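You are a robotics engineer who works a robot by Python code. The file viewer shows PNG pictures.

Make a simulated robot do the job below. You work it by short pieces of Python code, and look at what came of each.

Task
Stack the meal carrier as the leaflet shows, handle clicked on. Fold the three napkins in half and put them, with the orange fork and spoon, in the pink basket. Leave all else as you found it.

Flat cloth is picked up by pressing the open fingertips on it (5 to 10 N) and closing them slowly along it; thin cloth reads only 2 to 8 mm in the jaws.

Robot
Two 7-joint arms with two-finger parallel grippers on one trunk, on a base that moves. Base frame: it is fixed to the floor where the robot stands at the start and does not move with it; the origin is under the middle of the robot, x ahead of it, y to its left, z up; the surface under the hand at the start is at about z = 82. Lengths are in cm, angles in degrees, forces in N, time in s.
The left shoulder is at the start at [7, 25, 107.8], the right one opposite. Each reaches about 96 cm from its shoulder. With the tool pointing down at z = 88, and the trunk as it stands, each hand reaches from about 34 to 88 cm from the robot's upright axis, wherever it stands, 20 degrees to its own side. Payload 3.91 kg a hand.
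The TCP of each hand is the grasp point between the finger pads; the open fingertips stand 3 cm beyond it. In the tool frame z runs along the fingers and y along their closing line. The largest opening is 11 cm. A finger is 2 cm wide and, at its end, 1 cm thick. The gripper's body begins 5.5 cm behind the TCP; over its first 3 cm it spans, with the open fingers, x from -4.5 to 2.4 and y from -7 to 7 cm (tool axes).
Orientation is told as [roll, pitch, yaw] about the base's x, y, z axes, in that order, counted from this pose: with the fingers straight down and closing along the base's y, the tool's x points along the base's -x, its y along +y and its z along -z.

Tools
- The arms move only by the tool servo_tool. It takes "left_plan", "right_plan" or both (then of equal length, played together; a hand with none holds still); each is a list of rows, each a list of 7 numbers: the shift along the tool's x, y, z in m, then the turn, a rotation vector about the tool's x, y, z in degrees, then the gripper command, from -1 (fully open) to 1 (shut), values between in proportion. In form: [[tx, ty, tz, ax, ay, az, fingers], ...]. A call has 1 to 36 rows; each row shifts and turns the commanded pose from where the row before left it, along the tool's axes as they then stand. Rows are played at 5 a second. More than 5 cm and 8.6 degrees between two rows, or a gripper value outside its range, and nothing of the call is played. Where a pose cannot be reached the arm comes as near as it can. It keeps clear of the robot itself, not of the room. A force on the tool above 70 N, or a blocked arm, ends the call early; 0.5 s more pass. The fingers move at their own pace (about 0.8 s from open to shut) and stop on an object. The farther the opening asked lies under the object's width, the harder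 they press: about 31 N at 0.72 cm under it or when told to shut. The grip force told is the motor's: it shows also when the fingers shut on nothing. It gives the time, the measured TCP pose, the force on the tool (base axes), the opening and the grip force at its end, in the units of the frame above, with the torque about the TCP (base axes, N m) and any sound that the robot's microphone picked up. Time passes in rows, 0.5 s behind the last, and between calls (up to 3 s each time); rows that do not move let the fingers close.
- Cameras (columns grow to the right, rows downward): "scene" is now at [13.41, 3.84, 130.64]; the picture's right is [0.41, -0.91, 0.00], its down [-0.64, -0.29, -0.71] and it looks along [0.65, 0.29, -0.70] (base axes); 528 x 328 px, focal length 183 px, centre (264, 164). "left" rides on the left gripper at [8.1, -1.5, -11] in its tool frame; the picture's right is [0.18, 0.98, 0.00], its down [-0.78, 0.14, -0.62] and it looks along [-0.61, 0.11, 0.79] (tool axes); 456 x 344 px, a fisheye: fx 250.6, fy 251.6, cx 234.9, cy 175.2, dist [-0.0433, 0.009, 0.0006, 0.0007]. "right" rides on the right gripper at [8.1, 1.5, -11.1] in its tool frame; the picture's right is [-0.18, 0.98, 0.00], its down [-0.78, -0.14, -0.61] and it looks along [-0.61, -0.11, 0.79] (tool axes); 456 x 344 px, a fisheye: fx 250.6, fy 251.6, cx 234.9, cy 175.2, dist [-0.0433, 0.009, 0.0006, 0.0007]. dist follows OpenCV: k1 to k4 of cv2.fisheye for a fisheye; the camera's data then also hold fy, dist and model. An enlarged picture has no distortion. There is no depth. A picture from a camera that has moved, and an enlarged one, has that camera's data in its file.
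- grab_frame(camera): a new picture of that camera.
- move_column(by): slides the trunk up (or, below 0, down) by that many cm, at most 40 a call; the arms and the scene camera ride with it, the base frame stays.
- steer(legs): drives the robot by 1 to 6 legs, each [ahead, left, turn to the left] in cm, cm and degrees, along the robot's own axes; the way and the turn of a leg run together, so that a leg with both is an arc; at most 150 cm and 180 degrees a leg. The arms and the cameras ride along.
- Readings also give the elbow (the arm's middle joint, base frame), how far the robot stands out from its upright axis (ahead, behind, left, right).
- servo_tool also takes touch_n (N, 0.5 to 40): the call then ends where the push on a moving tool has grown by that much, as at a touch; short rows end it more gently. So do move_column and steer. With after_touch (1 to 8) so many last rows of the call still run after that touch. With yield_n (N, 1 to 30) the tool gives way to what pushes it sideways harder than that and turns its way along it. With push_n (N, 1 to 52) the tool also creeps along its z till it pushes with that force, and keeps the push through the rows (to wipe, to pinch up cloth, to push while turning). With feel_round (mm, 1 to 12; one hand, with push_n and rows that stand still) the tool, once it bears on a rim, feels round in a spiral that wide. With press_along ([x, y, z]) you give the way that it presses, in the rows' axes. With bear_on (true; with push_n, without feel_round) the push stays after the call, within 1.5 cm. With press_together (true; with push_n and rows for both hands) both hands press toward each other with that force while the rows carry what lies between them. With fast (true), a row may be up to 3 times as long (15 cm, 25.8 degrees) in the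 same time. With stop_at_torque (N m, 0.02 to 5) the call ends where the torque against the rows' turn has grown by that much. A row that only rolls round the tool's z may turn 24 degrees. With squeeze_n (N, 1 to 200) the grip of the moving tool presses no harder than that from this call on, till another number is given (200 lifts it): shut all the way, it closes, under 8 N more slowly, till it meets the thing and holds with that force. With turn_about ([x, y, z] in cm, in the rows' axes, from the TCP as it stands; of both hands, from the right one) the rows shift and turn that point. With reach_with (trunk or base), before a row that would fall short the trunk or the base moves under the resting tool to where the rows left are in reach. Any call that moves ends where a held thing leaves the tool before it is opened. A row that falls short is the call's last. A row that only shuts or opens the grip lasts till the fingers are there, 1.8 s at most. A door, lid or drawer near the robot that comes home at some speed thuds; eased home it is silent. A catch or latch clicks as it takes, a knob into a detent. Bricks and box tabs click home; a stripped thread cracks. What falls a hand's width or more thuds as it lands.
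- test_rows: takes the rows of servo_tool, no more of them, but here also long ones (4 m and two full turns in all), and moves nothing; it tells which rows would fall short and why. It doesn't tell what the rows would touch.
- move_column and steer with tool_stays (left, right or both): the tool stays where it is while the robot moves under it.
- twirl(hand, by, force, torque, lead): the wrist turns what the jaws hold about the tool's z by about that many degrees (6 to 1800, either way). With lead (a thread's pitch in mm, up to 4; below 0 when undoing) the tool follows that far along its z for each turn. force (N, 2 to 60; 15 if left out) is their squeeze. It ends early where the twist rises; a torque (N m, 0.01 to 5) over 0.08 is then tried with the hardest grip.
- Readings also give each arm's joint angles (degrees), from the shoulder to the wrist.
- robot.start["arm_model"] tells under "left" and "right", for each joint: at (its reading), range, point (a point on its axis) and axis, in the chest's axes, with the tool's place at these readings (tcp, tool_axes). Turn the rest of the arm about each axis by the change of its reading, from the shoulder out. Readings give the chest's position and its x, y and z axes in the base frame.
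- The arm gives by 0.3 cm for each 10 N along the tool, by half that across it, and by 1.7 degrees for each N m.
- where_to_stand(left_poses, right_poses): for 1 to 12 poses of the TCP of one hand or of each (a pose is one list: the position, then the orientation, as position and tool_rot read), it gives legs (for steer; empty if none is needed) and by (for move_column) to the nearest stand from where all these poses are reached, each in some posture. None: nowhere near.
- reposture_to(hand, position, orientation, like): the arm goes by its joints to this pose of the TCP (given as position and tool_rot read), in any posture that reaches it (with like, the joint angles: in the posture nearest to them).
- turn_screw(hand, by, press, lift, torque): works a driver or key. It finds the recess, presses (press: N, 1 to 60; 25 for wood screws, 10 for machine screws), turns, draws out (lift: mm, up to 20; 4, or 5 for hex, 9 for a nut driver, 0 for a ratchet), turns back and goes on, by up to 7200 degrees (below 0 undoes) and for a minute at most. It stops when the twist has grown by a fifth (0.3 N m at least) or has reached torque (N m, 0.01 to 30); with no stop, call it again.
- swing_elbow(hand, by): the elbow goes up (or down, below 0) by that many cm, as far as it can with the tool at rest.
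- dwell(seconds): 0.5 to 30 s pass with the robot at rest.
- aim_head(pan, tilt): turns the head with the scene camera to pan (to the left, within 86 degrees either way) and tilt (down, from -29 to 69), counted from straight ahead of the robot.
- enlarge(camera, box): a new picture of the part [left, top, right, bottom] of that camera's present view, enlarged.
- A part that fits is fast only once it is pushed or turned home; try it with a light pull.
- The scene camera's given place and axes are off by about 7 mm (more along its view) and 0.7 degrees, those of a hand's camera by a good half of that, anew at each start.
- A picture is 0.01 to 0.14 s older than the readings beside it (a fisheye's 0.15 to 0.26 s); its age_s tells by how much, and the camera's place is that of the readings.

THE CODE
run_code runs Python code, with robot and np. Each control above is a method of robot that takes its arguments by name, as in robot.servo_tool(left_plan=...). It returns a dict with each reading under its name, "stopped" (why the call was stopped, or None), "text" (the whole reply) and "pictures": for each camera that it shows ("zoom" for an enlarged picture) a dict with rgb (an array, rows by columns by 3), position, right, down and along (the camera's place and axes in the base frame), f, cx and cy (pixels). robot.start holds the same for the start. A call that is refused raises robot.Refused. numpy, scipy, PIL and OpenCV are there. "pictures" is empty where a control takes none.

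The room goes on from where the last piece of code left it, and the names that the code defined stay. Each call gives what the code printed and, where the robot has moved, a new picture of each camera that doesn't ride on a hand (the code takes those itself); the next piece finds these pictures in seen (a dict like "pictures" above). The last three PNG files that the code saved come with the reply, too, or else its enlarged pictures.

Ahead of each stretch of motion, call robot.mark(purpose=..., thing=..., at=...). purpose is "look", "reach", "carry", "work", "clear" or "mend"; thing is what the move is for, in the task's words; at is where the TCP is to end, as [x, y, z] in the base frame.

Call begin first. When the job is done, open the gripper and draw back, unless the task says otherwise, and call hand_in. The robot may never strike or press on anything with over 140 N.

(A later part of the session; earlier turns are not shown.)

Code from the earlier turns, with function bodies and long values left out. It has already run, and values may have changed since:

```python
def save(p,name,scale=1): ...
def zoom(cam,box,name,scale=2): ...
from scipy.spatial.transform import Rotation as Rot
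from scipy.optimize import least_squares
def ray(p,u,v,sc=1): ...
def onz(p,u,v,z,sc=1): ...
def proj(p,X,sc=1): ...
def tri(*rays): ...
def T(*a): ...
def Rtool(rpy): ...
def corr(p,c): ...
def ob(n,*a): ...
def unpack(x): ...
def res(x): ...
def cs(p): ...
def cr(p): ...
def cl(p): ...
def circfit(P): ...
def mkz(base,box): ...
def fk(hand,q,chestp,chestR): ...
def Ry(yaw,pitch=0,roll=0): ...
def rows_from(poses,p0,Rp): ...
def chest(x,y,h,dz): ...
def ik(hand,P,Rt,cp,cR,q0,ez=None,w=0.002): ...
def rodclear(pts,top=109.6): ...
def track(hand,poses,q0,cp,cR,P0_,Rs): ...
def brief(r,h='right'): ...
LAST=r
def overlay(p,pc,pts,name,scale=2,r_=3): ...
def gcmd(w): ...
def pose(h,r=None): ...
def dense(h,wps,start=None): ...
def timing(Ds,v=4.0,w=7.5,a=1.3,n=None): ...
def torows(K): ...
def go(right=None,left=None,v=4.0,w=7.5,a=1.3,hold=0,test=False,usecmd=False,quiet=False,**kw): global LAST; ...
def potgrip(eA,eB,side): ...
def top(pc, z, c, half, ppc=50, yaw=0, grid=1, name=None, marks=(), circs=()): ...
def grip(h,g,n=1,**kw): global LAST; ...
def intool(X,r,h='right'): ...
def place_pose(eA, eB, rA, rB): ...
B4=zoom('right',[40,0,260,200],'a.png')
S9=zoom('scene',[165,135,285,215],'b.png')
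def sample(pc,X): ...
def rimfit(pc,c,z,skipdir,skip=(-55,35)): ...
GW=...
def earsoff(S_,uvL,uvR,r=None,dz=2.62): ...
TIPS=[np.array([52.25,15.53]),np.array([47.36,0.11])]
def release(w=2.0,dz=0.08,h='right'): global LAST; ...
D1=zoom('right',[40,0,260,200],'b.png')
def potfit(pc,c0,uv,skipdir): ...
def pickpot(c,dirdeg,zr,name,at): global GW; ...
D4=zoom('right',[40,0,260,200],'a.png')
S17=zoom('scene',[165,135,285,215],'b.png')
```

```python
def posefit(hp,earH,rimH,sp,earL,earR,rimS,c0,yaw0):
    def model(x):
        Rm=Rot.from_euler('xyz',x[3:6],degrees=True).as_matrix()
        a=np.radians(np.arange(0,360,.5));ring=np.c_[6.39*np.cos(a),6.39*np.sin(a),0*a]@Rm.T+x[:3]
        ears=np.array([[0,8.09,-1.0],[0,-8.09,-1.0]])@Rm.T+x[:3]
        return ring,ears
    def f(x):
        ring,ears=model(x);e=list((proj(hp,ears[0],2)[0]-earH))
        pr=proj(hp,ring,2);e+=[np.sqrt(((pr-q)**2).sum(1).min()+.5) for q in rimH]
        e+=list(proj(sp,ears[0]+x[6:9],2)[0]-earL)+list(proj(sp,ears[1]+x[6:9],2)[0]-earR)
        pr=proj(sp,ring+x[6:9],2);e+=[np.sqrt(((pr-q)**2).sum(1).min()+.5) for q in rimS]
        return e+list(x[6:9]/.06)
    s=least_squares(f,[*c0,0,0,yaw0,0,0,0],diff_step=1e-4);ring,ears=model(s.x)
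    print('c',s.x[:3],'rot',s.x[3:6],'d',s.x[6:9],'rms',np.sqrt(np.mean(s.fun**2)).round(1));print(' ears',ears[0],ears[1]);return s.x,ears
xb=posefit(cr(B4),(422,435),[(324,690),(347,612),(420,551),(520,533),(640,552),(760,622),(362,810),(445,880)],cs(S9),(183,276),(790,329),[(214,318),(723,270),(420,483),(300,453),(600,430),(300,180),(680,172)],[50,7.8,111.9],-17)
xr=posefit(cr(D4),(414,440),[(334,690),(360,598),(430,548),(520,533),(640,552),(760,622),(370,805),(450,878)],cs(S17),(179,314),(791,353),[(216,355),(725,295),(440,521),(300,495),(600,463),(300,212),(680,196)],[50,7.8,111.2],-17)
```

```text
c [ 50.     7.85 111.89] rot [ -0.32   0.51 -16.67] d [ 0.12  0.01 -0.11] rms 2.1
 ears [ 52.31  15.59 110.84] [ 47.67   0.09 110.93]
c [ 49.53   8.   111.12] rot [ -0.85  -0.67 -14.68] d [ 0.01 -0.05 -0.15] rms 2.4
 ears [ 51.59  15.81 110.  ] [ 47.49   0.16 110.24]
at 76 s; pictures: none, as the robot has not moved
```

```python
def retarget(x,cdes,rotdes):
    p,e=pose('right');Rp=Rot.from_euler('xyz',x[3:6],degrees=True);Rd=Rot.from_euler('xyz',rotdes,degrees=True);dR=Rd*Rp.inv()
    return np.array(cdes)+dR.apply(p-x[:3]),(dR*Rot.from_euler('xyz',e,degrees=True)).as_euler('xyz',degrees=True)
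P_,E_=retarget(xr[0],[49.79,7.865,111.35],[-0.2,0.2,-17.7]);print(P_,E_)
r=go(right=[(P_,E_)],a=0.3,hold=1)
D5=zoom('right',[40,0,260,200],'a.png')
S18=zoom('scene',[165,135,285,215],'b.png')
```

```text
[ 55.53   5.75 113.03] [  -0.62    0.18 -112.31]
6 rows
t 77.0 stop None
right [55.52, 5.68, 113.07] [-0.7, 0.4, -112.5] F [-0.4, -0.3, -3.4] M [-0.04, -0.24, -0.02] w 0.48 31.1 q [120.5, 29.3, -102.4, 111.1, -63.8, 83.2, 19.9] el [51.9, -31.49, 135.29]
base [7.07, 4.09, 9.9] chest [7.31, 4.31, 117.48] ["right joints allow a turn about the tool's z of: [180.0, -200.0]"]
at 77 s; pictures: scene, a.png, b.png
```

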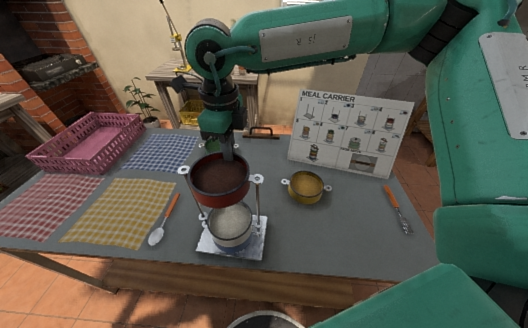

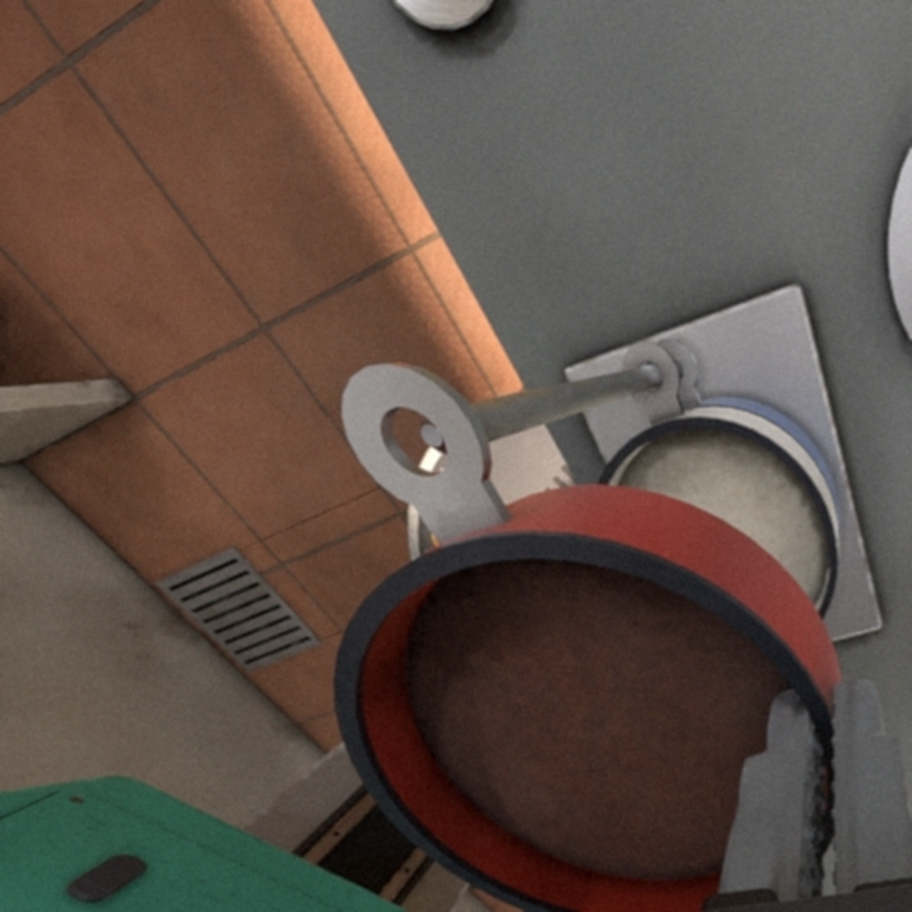

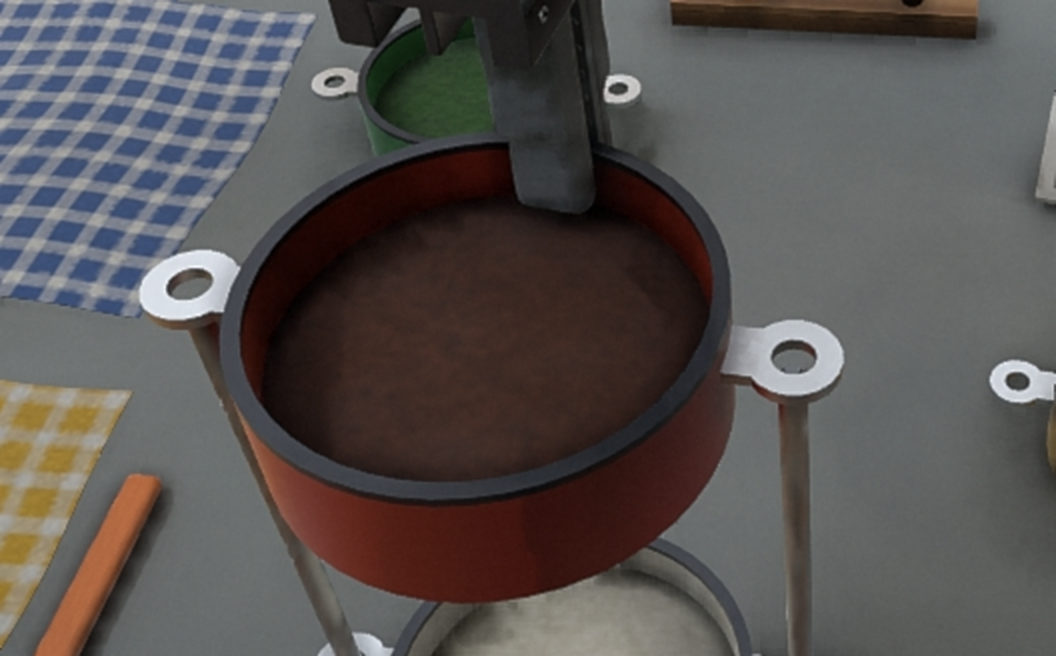

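```python
earsoff(S18,(190,285),(794,356),dz=2.85)
p,e=pose('right');E_=[-0.62,0.25,-112.3]
r=go(right=[([55.53,5.75,112.3],E_),([55.53,5.75,99.0],E_)],v=2.0,a=0.5,touch_n=3.5)
if not r['stopped']:
    r=go(right=[([55.53,5.75,97.3],E_)],v=0.25,a=0.3,touch_n=3)
S19=zoom('scene',[175,160,295,260],'a.png')
```

```text
ears [ 52.34  15.43 110.22] [ 47.2    0.04 110.22] len 16.22 off L [ 0.09 -0.1 ] off R [-0.16 -0.07]
11 rows
t 83.1 stop None
right [55.52, 5.74, 98.99] [-0.7, 0.1, -112.5] F [-0.1, -0.2, -3.5] M [-0.04, -0.21, 0.0] w 0.48 31.2 q [109.3, 27.7, -110.9, 115.3, -78.5, 72.1, 25.0] el [55.11, -30.0, 128.89]
base [7.07, 4.09, 9.9] chest [7.33, 4.33, 117.53] ["right joints allow a turn about the tool's z of: [170.0, -190.0]"]
8 rows
t 84.5 stop stopped in row 5 (right hand): the force on the tool changed by as much as was asked; the commanded pose now lies on the row's line, as far along as the tool got
right [55.5, 5.78, 98.39] [-0.7, 0.1, -112.5] F [-0.1, 0.3, -3.3] M [-0.1, -0.21, -0.01] w 0.48 30.8 q [108.8, 27.6, -111.2, 115.3, -79.2, 71.7, 25.3] el [55.2, -29.9, 128.48]
base [7.07, 4.09, 9.9] chest [7.32, 4.32, 117.53] ["right joints allow a turn about the tool's z of: [170.0, -190.0]", "stopped in row 5 (right hand): the force on the tool changed by as much as was asked; the commanded pose now lies on the row's line, as far along as the tool got"]
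at 85 s; pictures: scene, a.png
```

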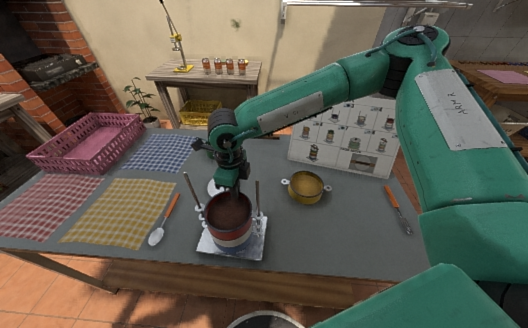

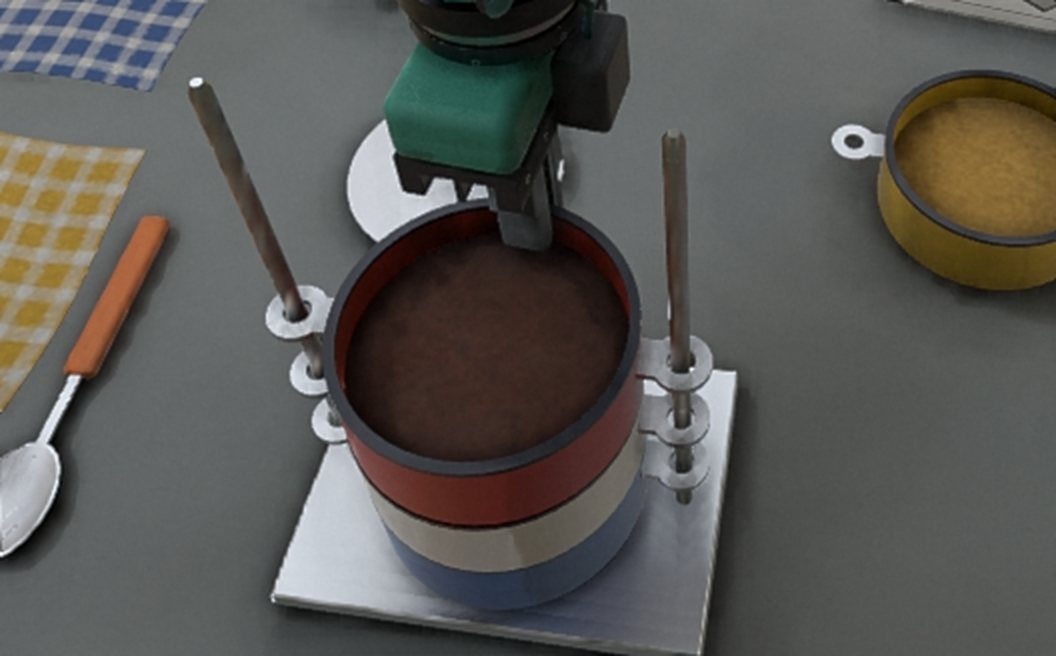

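```python
p,e=pose('right')
r=go(right=[(p-[0,0,0.35],e)],hold=1)
S19=zoom('scene',[175,160,295,260],'a.png')
```

```text
3 rows
t 85.2 stop None
right [55.48, 5.77, 98.34] [-0.7, -0.2, -112.5] F [0.1, 0.3, 3.5] M [-0.25, -0.14, 0.01] w 0.48 31.2 q [108.6, 27.5, -111.3, 115.1, -79.1, 71.9, 25.2] el [55.2, -29.79, 128.5]
base [7.07, 4.09, 9.9] chest [7.26, 4.33, 117.57] ["right joints allow a turn about the tool's z of: [150.0, -190.0]"]
at 85 s; pictures: scene, a.png
```

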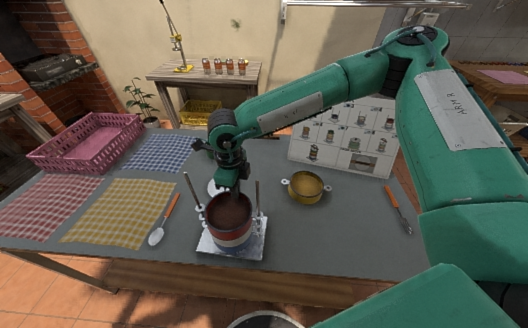

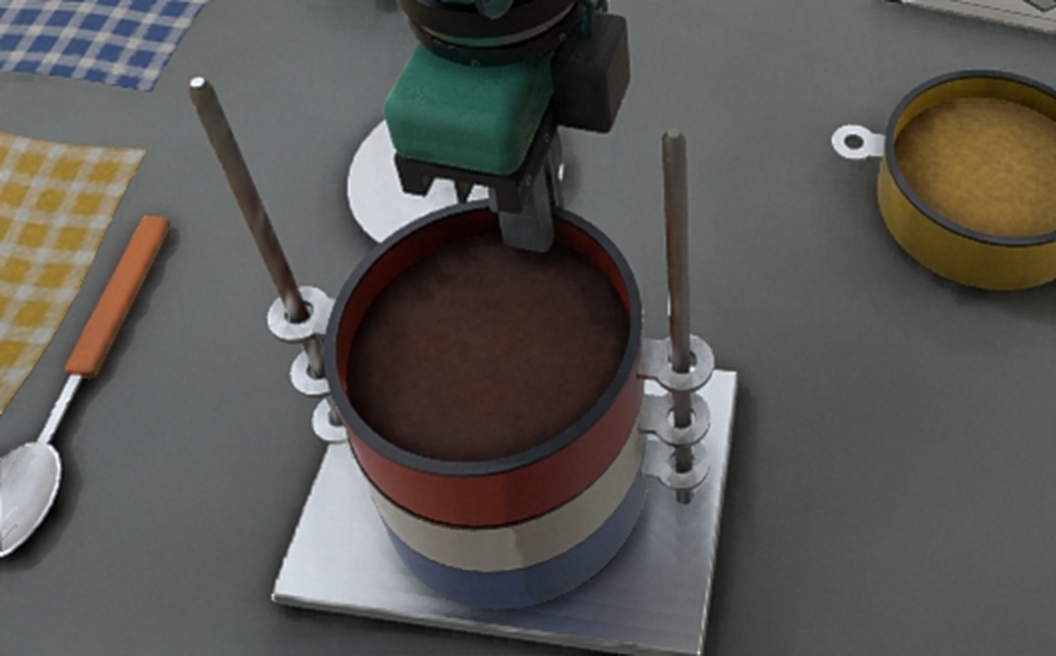

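```python
robot.mark(purpose='clear',thing='red pot',at=[55.6,5.8,102])
release(dz=-0.1)
c,gY,yY=potgrip(np.array([65.38,-12.53]),np.array([59.6,-27.57]),1);print(c,gY,yY)
# leaflet plane distance from the gripper body's far end
L0,L1_,Lt=np.array([81,-18,81.6]),np.array([62.24,-56.04,81.6]),np.array([76.5,-63.4,107.9])
nl=np.cross(L1_-L0,Lt-L1_);nl/=np.linalg.norm(nl);nl*=np.sign(-nl[0])
n_=np.r_[(gY-c)/6.14,0]
for nm,X in(('body',np.r_[gY,93.5]+7*n_),('cam',np.r_[gY,99]+3.5*n_),('wrist',np.r_[gY,107]+6*n_)):print(nm,(X-L0)@nl)
robot.mark(purpose='reach',thing='yellow pot',at=[*gY,88.05])
r=go(right=[([55.5,5.78,101.3],[-0.5,0,-112.3]),([61,1.5,101.5],-112),([*gY,94],yY)])
Y1=zoom('right',[40,0,260,200],'b.png')
S20=zoom('scene',[180,165,280,255],'a.png')
```

```text
t 86.1 stop None
right [55.42, 5.78, 98.18] [-0.8, 0.2, -112.5] F [0.2, 0.1, -0.1] M [-0.01, 0.04, 0.0] w 1.98 0.1 q [108.5, 27.6, -111.3, 115.3, -79.5, 71.5, 25.3] el [55.2, -30.0, 128.42]
base [7.07, 4.09, 9.9] chest [7.28, 4.32, 117.55] ["right joints allow a turn about the tool's z of: [170.0, -190.0]"]
[ 62.49 -20.05] [ 68.22 -22.25] -111.02219266391714
body 8.424700820232678
cam 14.264537778883266
wrist 16.305605937955686
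13 rows
t 89.9 stop None
right [68.49, -22.23, 94.04] [0.1, -0.3, -111.0] F [0.1, 0.1, 0.0] M [-0.01, 0.0, -0.01] w 1.98 0.1 q [107.2, 60.1, -119.0, 104.7, -85.4, 74.6, -17.2] el [44.51, -49.0, 122.99]
base [7.07, 4.09, 9.9] chest [7.3, 4.21, 117.53] ["right joints allow a turn about the tool's z of: [190.0, -150.0]"]
at 90 s; pictures: scene, b.png, a.png
```

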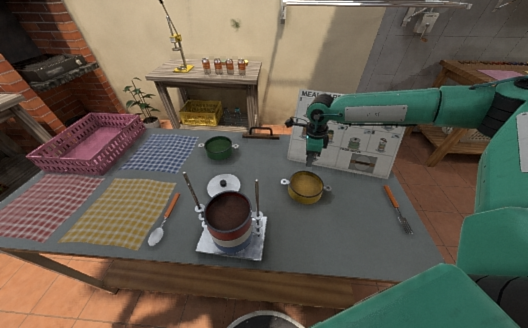

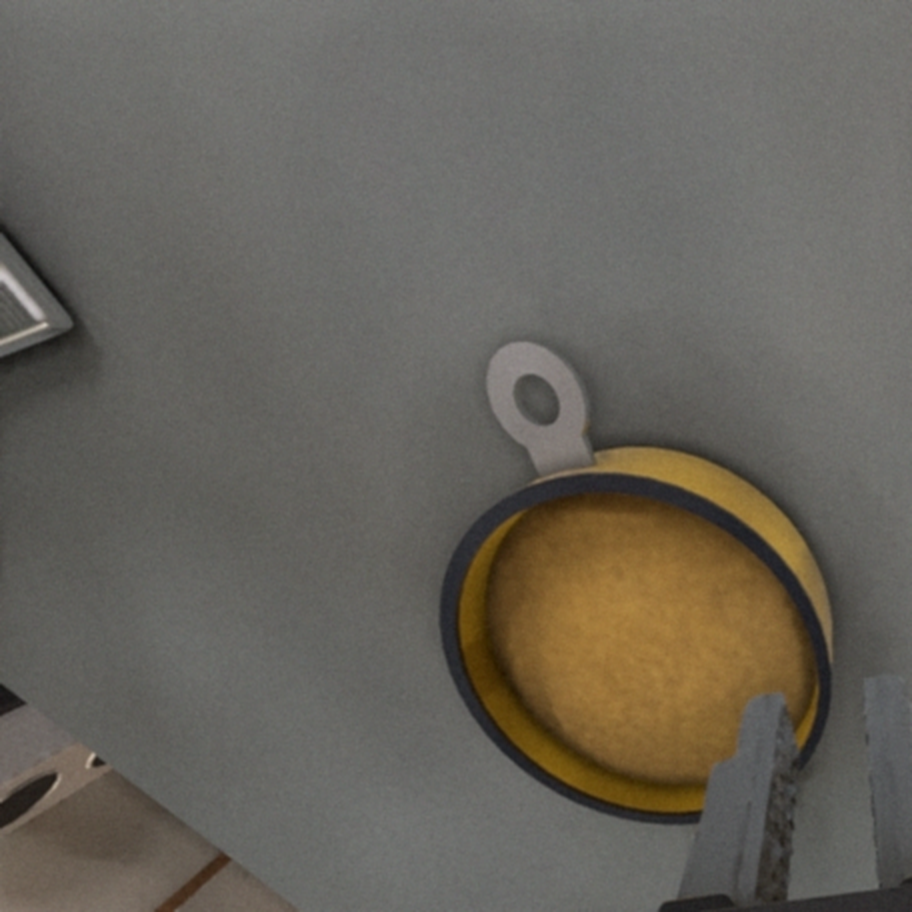

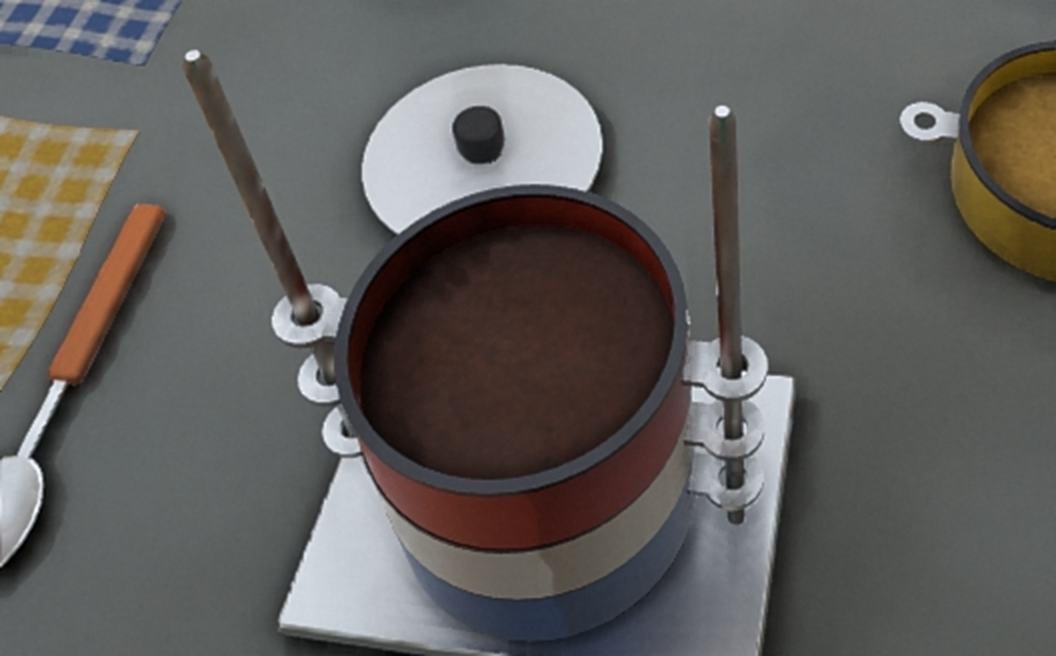

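```python
def zonrod(pc,u,v,rod):
    o,d=ray(pc,u,v,2);t=(np.array(rod)-o[:2])@d[:2]/(d[:2]@d[:2]);return round(o[2]+t*d[2],2)
print([zonrod(cs(S20),u,v,TIPS[1]) for u,v in((734,484),(733,428),(732,365),(722,112))])
print([zonrod(cs(S20),u,v,TIPS[0]) for u,v in((350,430),(328,376),(306,313),(192,56))])
potfit(cr(Y1),[62.49,-20.05],(536,399),-21)
```

```text
[np.float64(85.72), np.float64(90.52), np.float64(95.27), np.float64(109.49)]
[np.float64(86.46), np.float64(90.84), np.float64(95.27), np.float64(109.49)]
86.3 [ 62.34 -20.14] 6.176 0.005 [ 65.26 -12.41  85.35] 8.26 -110.66
86.55 [ 62.49 -20.07] 6.09 0.01 [ 65.36 -12.45  85.6 ] 8.146 -110.65
86.8 [ 62.63 -20.  ] 6.003 0.011 [ 65.46 -12.48  85.85] 8.034 -110.64
at 90 s; pictures: none, as the robot has not moved
```

```python
Y2=pickpot([62.48,-20.07],-20.9,86.5,'yellow pot',[55.5,6,102.5])
```

```text
5 rows
t 92.7 stop None
right [68.17, -22.18, 88.01] [0.0, 0.1, -110.9] F [-0.1, -0.4, 0.2] M [0.07, 0.0, 0.01] w 1.98 0.1 q [100.8, 59.2, -120.0, 103.6, -89.5, 68.3, -16.3] el [45.41, -48.5, 120.69]
base [7.07, 4.09, 9.9] chest [7.31, 4.22, 117.53] ["right joints allow a turn about the tool's z of: [190.0, -150.0]"]
t 93.4 stop None
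right [68.15, -22.21, 88.02] [0.0, 0.1, -110.5] F [-0.2, 0.0, 0.1] M [0.05, -0.06, -0.06] w 0.51 30.8 q [100.8, 59.3, -120.0, 103.6, -89.5, 68.4, -16.7] el [45.41, -48.5, 120.69]
base [7.07, 4.09, 9.9] chest [7.31, 4.22, 117.53] ["right joints allow a turn about the tool's z of: [190.0, -150.0]"]
5 rows
t 94.7 stop None
right [68.13, -22.23, 90.97] [0.2, 0.1, -110.4] F [-0.1, 0.3, -2.5] M [-0.09, -0.16, -0.01] w 0.51 30.4 q [104.1, 59.9, -119.9, 104.8, -87.8, 71.0, -16.9] el [44.8, -48.9, 122.01]
base [7.07, 4.09, 9.9] chest [7.3, 4.19, 117.68] ["right joints allow a turn about the tool's z of: [190.0, -150.0]"]
at 95 s; pictures: scene, a.png
```

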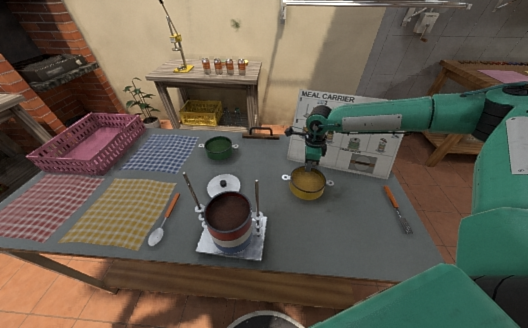

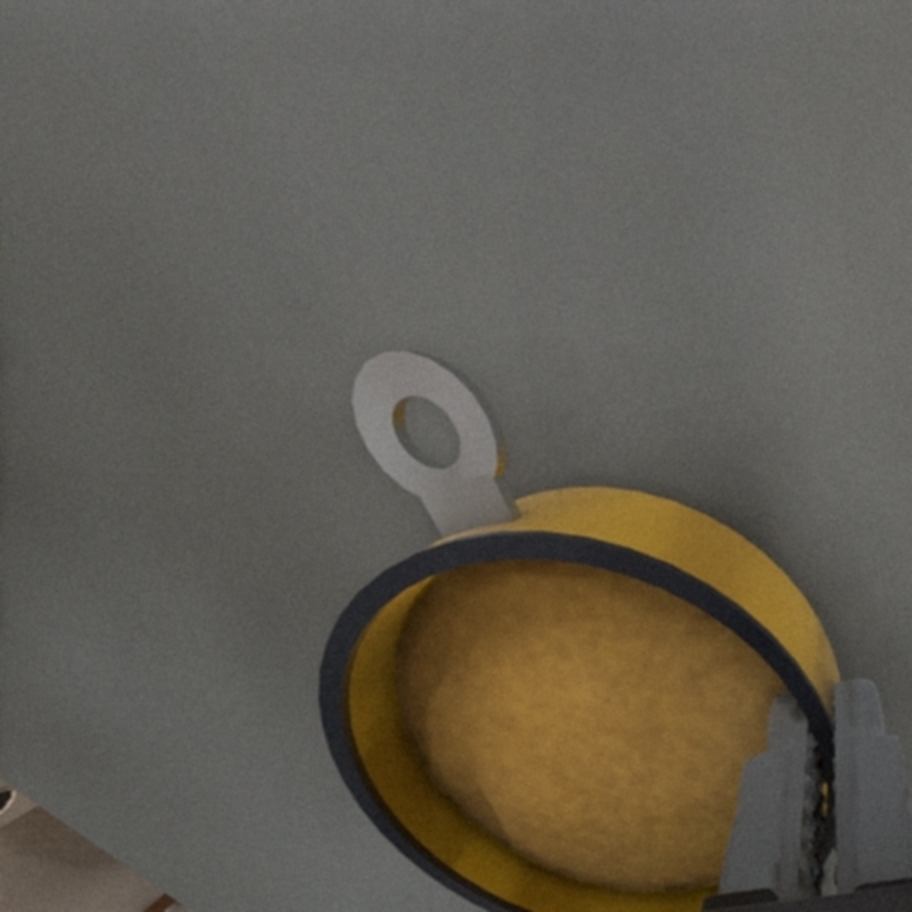

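```python
r=go(right=[([67.3,-18,105],-110.2),([63.5,-4,117.5],-109.8),([58,5.2,118.3],-109.7),([55.53,6.0,116.2],-109.7),([55.53,6.0,113.2],-109.7)],v=3.0,w=6.5,a=0.7,hold=1)
Y4=zoom('right',[40,0,260,200],'a.png')
S21=zoom('scene',[165,135,285,215],'b.png')
```

```text
23 rows
t 99.8 stop None
right [55.7, 6.05, 113.3] [-0.2, 0.2, -109.9] F [0.3, 0.3, -2.1] M [-0.08, -0.1, -0.01] w 0.51 30.6 q [122.3, 28.2, -104.5, 110.6, -62.8, 82.0, 16.7] el [51.5, -30.9, 136.6]
base [7.07, 4.09, 9.9] chest [7.28, 4.31, 117.62] ["right joints allow a turn about the tool's z of: [190.0, -190.0]"]
at 100 s; pictures: scene, a.png, b.png
```

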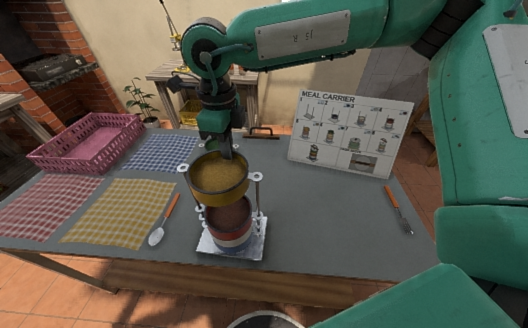

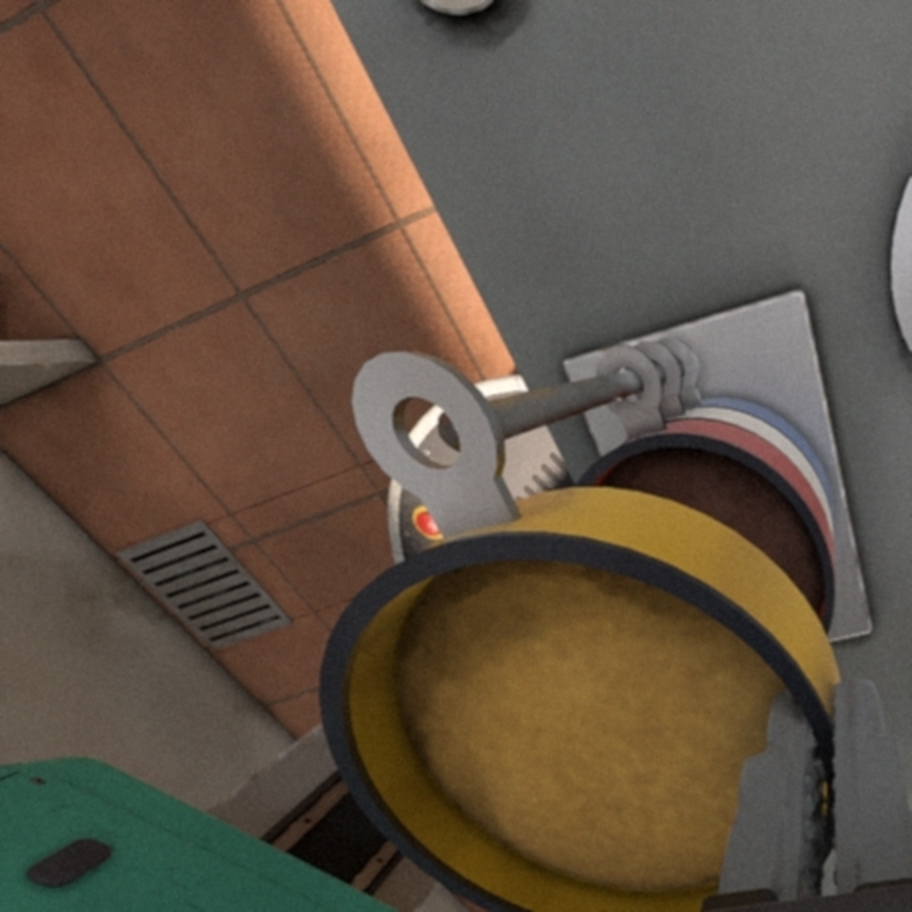

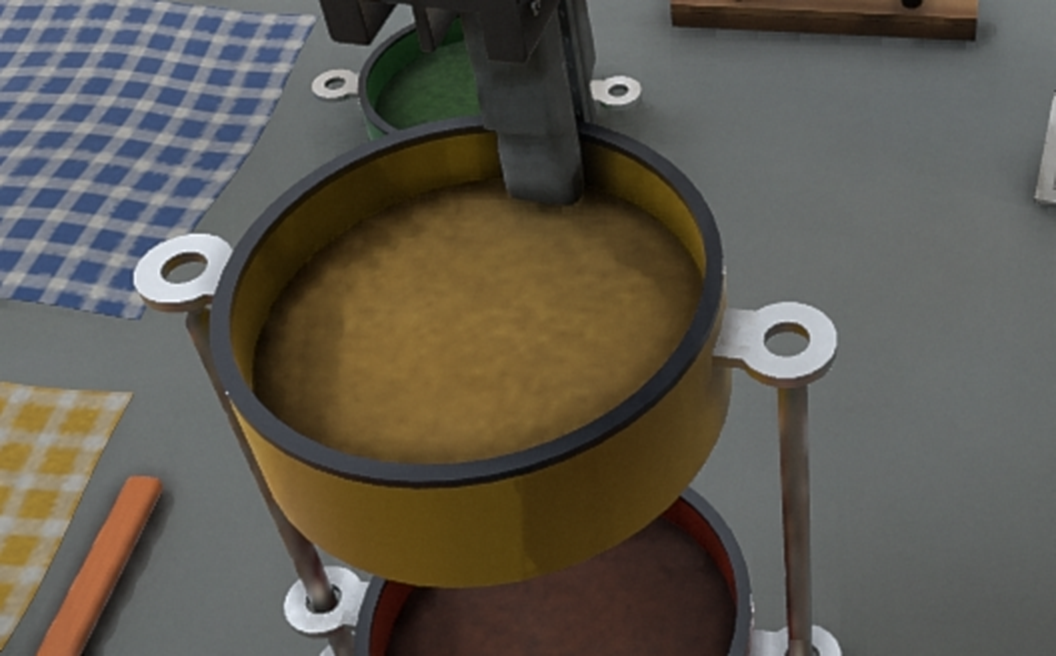

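```python
earsoff(S21,(184,267),(786,339),dz=2.57)
xy_=posefit(cr(Y4),(426,432),[(320,690),(343,612),(418,549),(520,531),(640,550),(760,620),(358,810),(440,880)],cs(S21),(184,267),(786,339),[(211,322),(722,270),(430,487),(300,458),(600,437),(300,180),(680,172)],[50,7.8,111.7],-17)
print(retarget(xy_[0],[49.79,7.865,111.2],[-0.2,0.2,-17.7]))
```

```text
ears [ 52.64  15.53 110.73] [ 47.46   0.22 110.73] len 16.16 off L [ 0.39 -0.  ] off R [0.1  0.11]
c [ 50.02   7.96 111.88] rot [  0.09   0.34 -18.41] d [-0.03 -0.09 -0.16] rms 2.1
 ears [ 52.57  15.64 110.9 ] [ 47.46   0.29 110.87]
(array([ 55.49,   6.03, 112.63]), array([  -0.05,   -0.09, -109.19]))
at 100 s; pictures: none, as the robot has not moved
```

```python
E_=[0,0,-109.2];xy=[55.48,6.01]
r=go(right=[([*xy,112.7],E_),([*xy,112.0],E_),([*xy,103.3],E_)],v=2.0,a=0.35,touch_n=3.5)
if not r['stopped']:
    r=go(right=[([*xy,101.7],E_)],v=0.25,a=0.3,touch_n=4)
S22=zoom('scene',[175,155,295,255],'a.png')
```

```text
11 rows
t 104.5 stop None
right [55.47, 5.98, 103.39] [0.1, 0.0, -109.4] F [0.2, -0.1, -2.2] M [-0.04, -0.13, 0.01] w 0.51 30.6 q [115.1, 27.2, -110.5, 114.9, -73.0, 73.6, 20.5] el [53.79, -29.89, 132.42]
base [7.07, 4.09, 9.9] chest [7.29, 4.32, 117.57] ["right joints allow a turn about the tool's z of: [180.0, -190.0]"]
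8 rows
t 106.5 stop stopped in row 8 (right hand): the force on the tool changed by as much as was asked; the commanded pose now lies on the row's line, as far along as the tool got
right [55.47, 6.06, 102.25] [-0.2, 0.0, -109.0] F [-0.1, -0.1, -0.2] M [0.12, -0.14, -0.03] w 0.51 31.0 q [113.9, 27.1, -110.9, 114.8, -74.0, 72.8, 20.4] el [54.21, -29.8, 131.7]
base [7.07, 4.09, 9.9] chest [7.27, 4.32, 117.57] ["right joints allow a turn about the tool's z of: [180.0, -190.0]", "stopped in row 8 (right hand): the force on the tool changed by as much as was asked; the commanded pose now lies on the row's line, as far along as the tool got"]
at 106 s; pictures: scene, a.png
```

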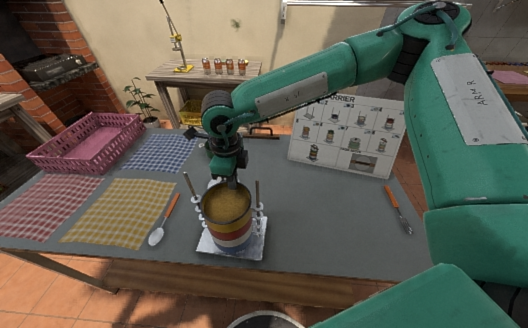

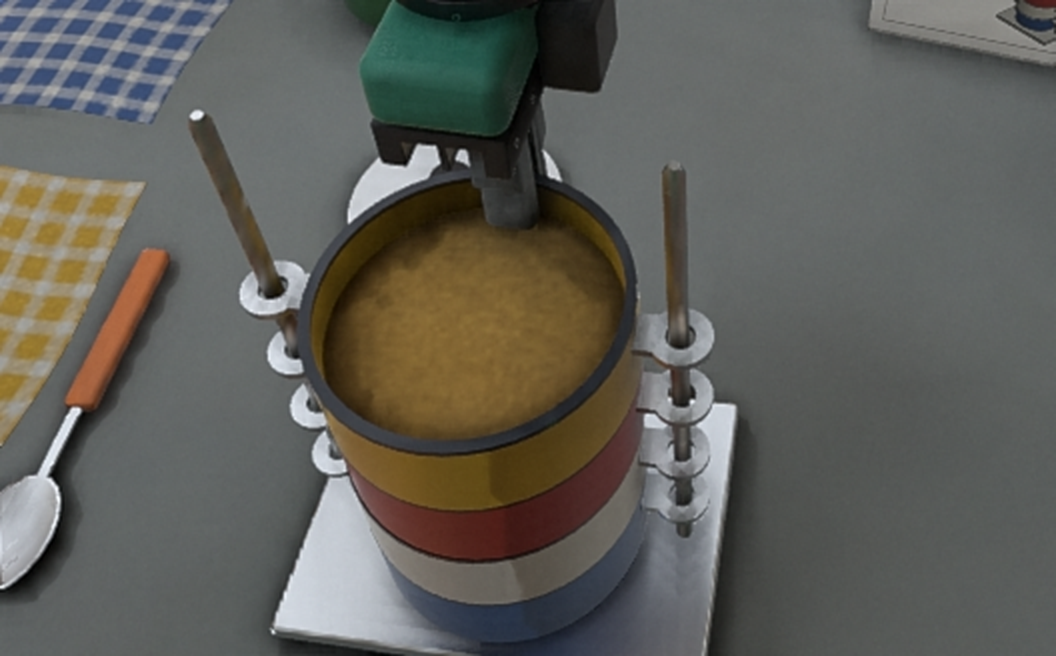

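```python
robot.mark(purpose='clear',thing='yellow pot',at=[55.5,6,106])
release(dz=0.05)
c,gG,yG=potgrip(np.array([93.05,20.03]),np.array([89.72,4.22]),1);print(c,gG,yG)
robot.mark(purpose='reach',thing='green pot',at=[*gG,88.0])
r=go(right=[([55.5,6.05,105.2],-109),([62,5.5,106],-108),([74,7,102],-105)])
r=robot.steer(legs=[[0,0,25]],tool_stays='both');LAST=r;brief(r,'both')
r=robot.aim_head(pan=-38,tilt=44);LAST=r
r=go(right=[([*gG,94],yG)])
G1=zoom('right',[40,0,260,200],'b.png')
```

```text
t 107.9 stop None
right [55.51, 5.96, 102.22] [-0.3, 0.0, -109.0] F [0.5, 0.8, 2.2] M [0.05, -0.04, -0.02] w 2.0 0.0 q [113.8, 27.2, -111.0, 114.9, -74.1, 72.9, 20.2] el [54.21, -29.92, 131.7]
base [7.07, 4.09, 9.9] chest [7.26, 4.33, 117.57] ["right joints allow a turn about the tool's z of: [170.0, -190.0]"]
[91.38 12.12] [97.39 10.86] -101.89413721906169
9 rows
t 110.1 stop None
right [74.0, 6.9, 102.03] [0.3, -0.2, -105.4] F [-0.2, -0.3, 0.5] M [0.04, -0.02, -0.01] w 2.02 0.1 q [106.3, 21.3, -109.9, 80.7, -72.9, 79.3, -9.4] el [56.5, -25.51, 127.51]
base [7.07, 4.09, 9.9] chest [7.33, 4.32, 117.49] ["right joints allow a turn about the tool's z of: [200.0, -160.0]"]
t 114.0 stop None
left [37.16, 51.92, 111.36] [-0.1, -0.1, 9.9] F [0.2, -0.1, 0.1] M [0.01, 0.03, -0.01] w 11.01 0.1 q [-37.0, 142.2, 41.6, 112.2, 125.0, -69.0, 25.8] el [2.59, 59.8, 142.6]
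right [74.01, 6.01, 101.97] [0.1, 0.1, -105.7] F [0.1, 0.0, 0.2] M [0.01, 0.03, -0.01] w 2.02 0.1 q [116.0, 59.5, -118.4, 104.5, -79.1, 81.3, 0.9] el [62.31, -29.1, 126.31]
base [6.76, 4.11, 34.1] chest [7.33, 4.31, 117.56] []
10 rows
t 118.3 stop None
right [97.31, 10.98, 94.06] [0.1, 0.2, -101.7] F [-0.3, -0.1, 0.1] M [0.02, -0.04, 0.0] w 2.02 0.0 q [94.2, 33.2, -113.3, 39.0, -71.2, 79.4, -40.7] el [66.71, -10.11, 119.38]
base [6.77, 4.11, 34.0] chest [7.39, 4.38, 117.6] ["right joints allow a turn about the tool's z of: [220.0, -130.0]"]
at 118 s; pictures: scene, b.png
```

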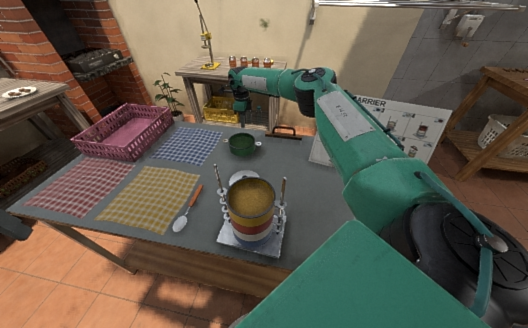

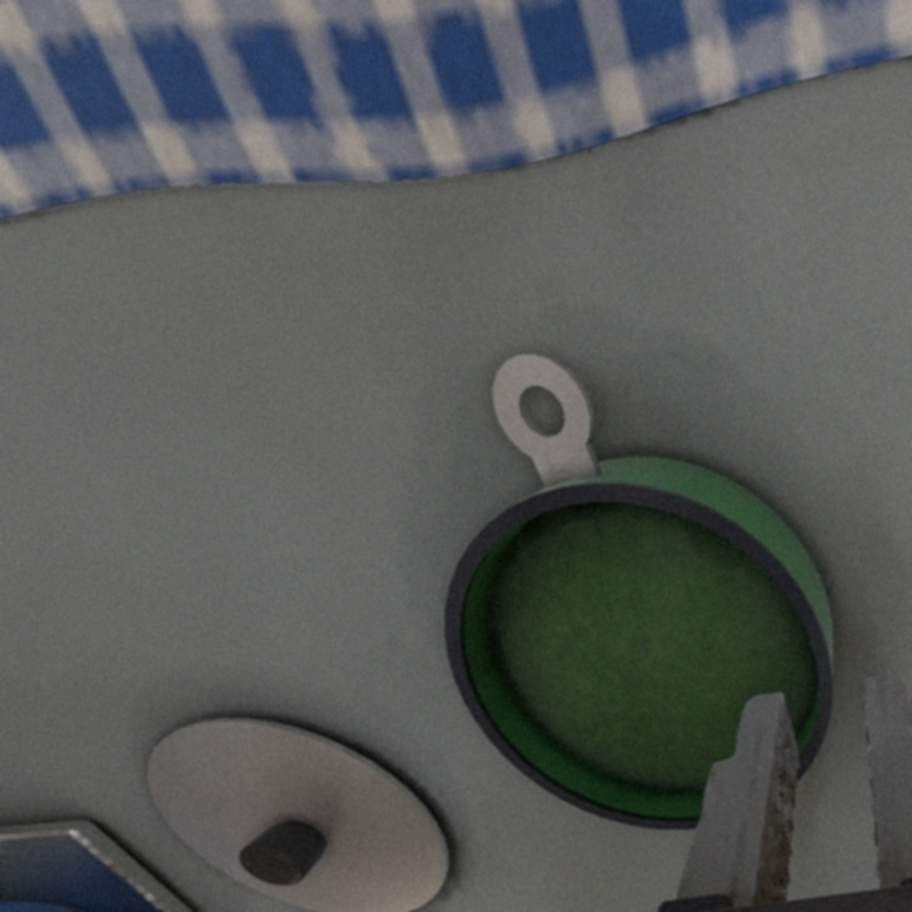

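```python
potfit(cr(G1),[91.38,12.12],(541,410),-12)
S23=zoom('scene',[195,150,315,260],'a.png')
```

```text
86.3 [90.85 11.85] 6.188 0.011 [92.47 19.97 85.35] 8.273 -101.25
86.55 [90.99 11.94] 6.11 0.011 [92.57 19.95 85.6 ] 8.165 -101.18
86.8 [91.12 12.03] 6.025 0.015 [92.68 19.93 85.85] 8.052 -101.14
at 118 s; pictures: a.png
```

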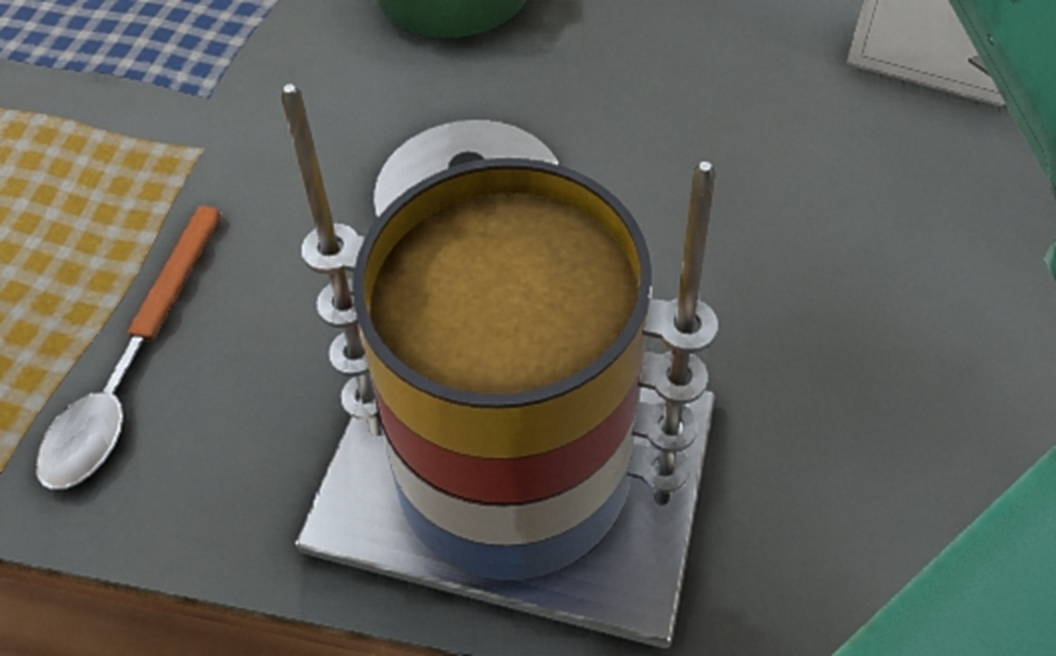

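```python
T2=[onz(cs(S23),290,89,109.5,2)[:2],onz(cs(S23),705,166,109.5,2)[:2]];print(T2,TIPS,np.linalg.norm(T2[0]-T2[1]))
G2=pickpot([91.01,11.96],-11.5,86.58,'green pot',[55.5,6,106.6])
```

```text
[array([52.18, 15.44]), array([47.35,  0.07])] [array([52.25, 15.53]), array([47.36,  0.11])] 16.10359636375991
5 rows
t 121.2 stop None
right [97.04, 10.75, 88.13] [0.1, 0.1, -101.8] F [-0.5, -0.1, 0.3] M [0.03, -0.06, 0.0] w 2.02 0.1 q [89.1, 32.6, -112.9, 37.7, -71.6, 74.9, -41.2] el [66.7, -9.69, 116.29]
base [6.77, 4.11, 34.0] chest [7.4, 4.37, 117.6] ["right joints allow a turn about the tool's z of: [220.0, -130.0]"]
t 122.0 stop None
right [97.01, 10.76, 88.12] [0.1, -0.3, -101.8] F [0.7, 0.2, 0.8] M [0.04, 0.01, -0.01] w 0.5 31.3 q [89.1, 32.4, -113.0, 37.4, -71.7, 75.3, -41.1] el [66.7, -9.52, 116.31]
base [6.77, 4.11, 34.0] chest [7.4, 4.37, 117.6] ["right joints allow a turn about the tool's z of: [220.0, -130.0]"]
5 rows
t 123.9 stop None
right [96.92, 10.77, 91.07] [-0.1, 0.0, -101.7] F [0.1, -0.1, -2.0] M [-0.01, -0.1, 0.0] w 0.5 30.7 q [91.7, 33.6, -112.7, 39.7, -72.0, 77.3, -40.3] el [66.8, -10.3, 117.9]
base [6.77, 4.11, 34.0] chest [7.43, 4.37, 117.6] ["right joints allow a turn about the tool's z of: [220.0, -130.0]"]
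at 124 s; pictures: scene, a.png
```

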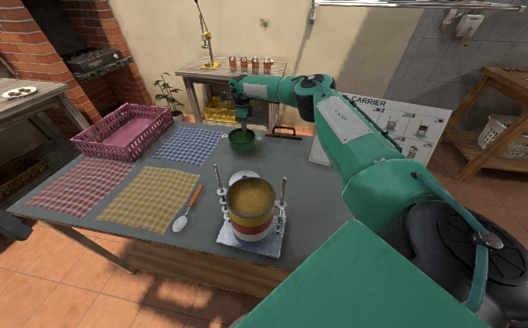

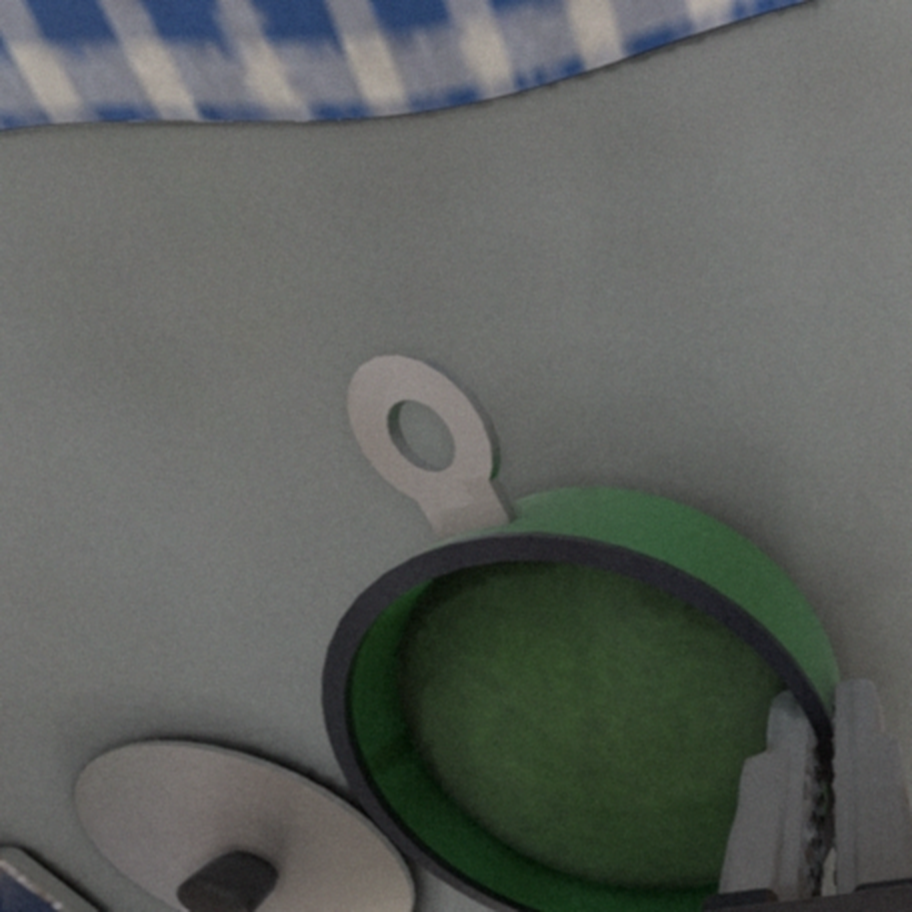

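```python
TIPS=T2
r=go(right=[([93,10.2,99],-102.5),([75,7,115],-107),([58.5,5.3,118.2],-110.2),([55.48,5.95,116.2],-110.3),([55.48,5.95,113.2],-110.3)],v=3.2,w=6.5,a=0.7,hold=1)
G4=zoom('right',[40,0,260,200],'a.png')
S24=zoom('scene',[190,125,310,205],'b.png')
```

```text
24 rows
t 128.8 stop None
right [55.45, 5.97, 113.29] [0.0, -0.2, -110.0] F [-0.1, -0.1, -1.7] M [-0.03, -0.13, 0.0] w 0.5 30.9 q [132.6, 59.5, -111.8, 129.0, -64.3, 89.7, 29.6] el [59.43, -31.0, 131.89]
base [6.77, 4.11, 34.0] chest [7.3, 4.28, 117.61] ["right joints allow a turn about the tool's z of: [150.0, -200.0]"]
at 129 s; pictures: scene, a.png, b.png
```

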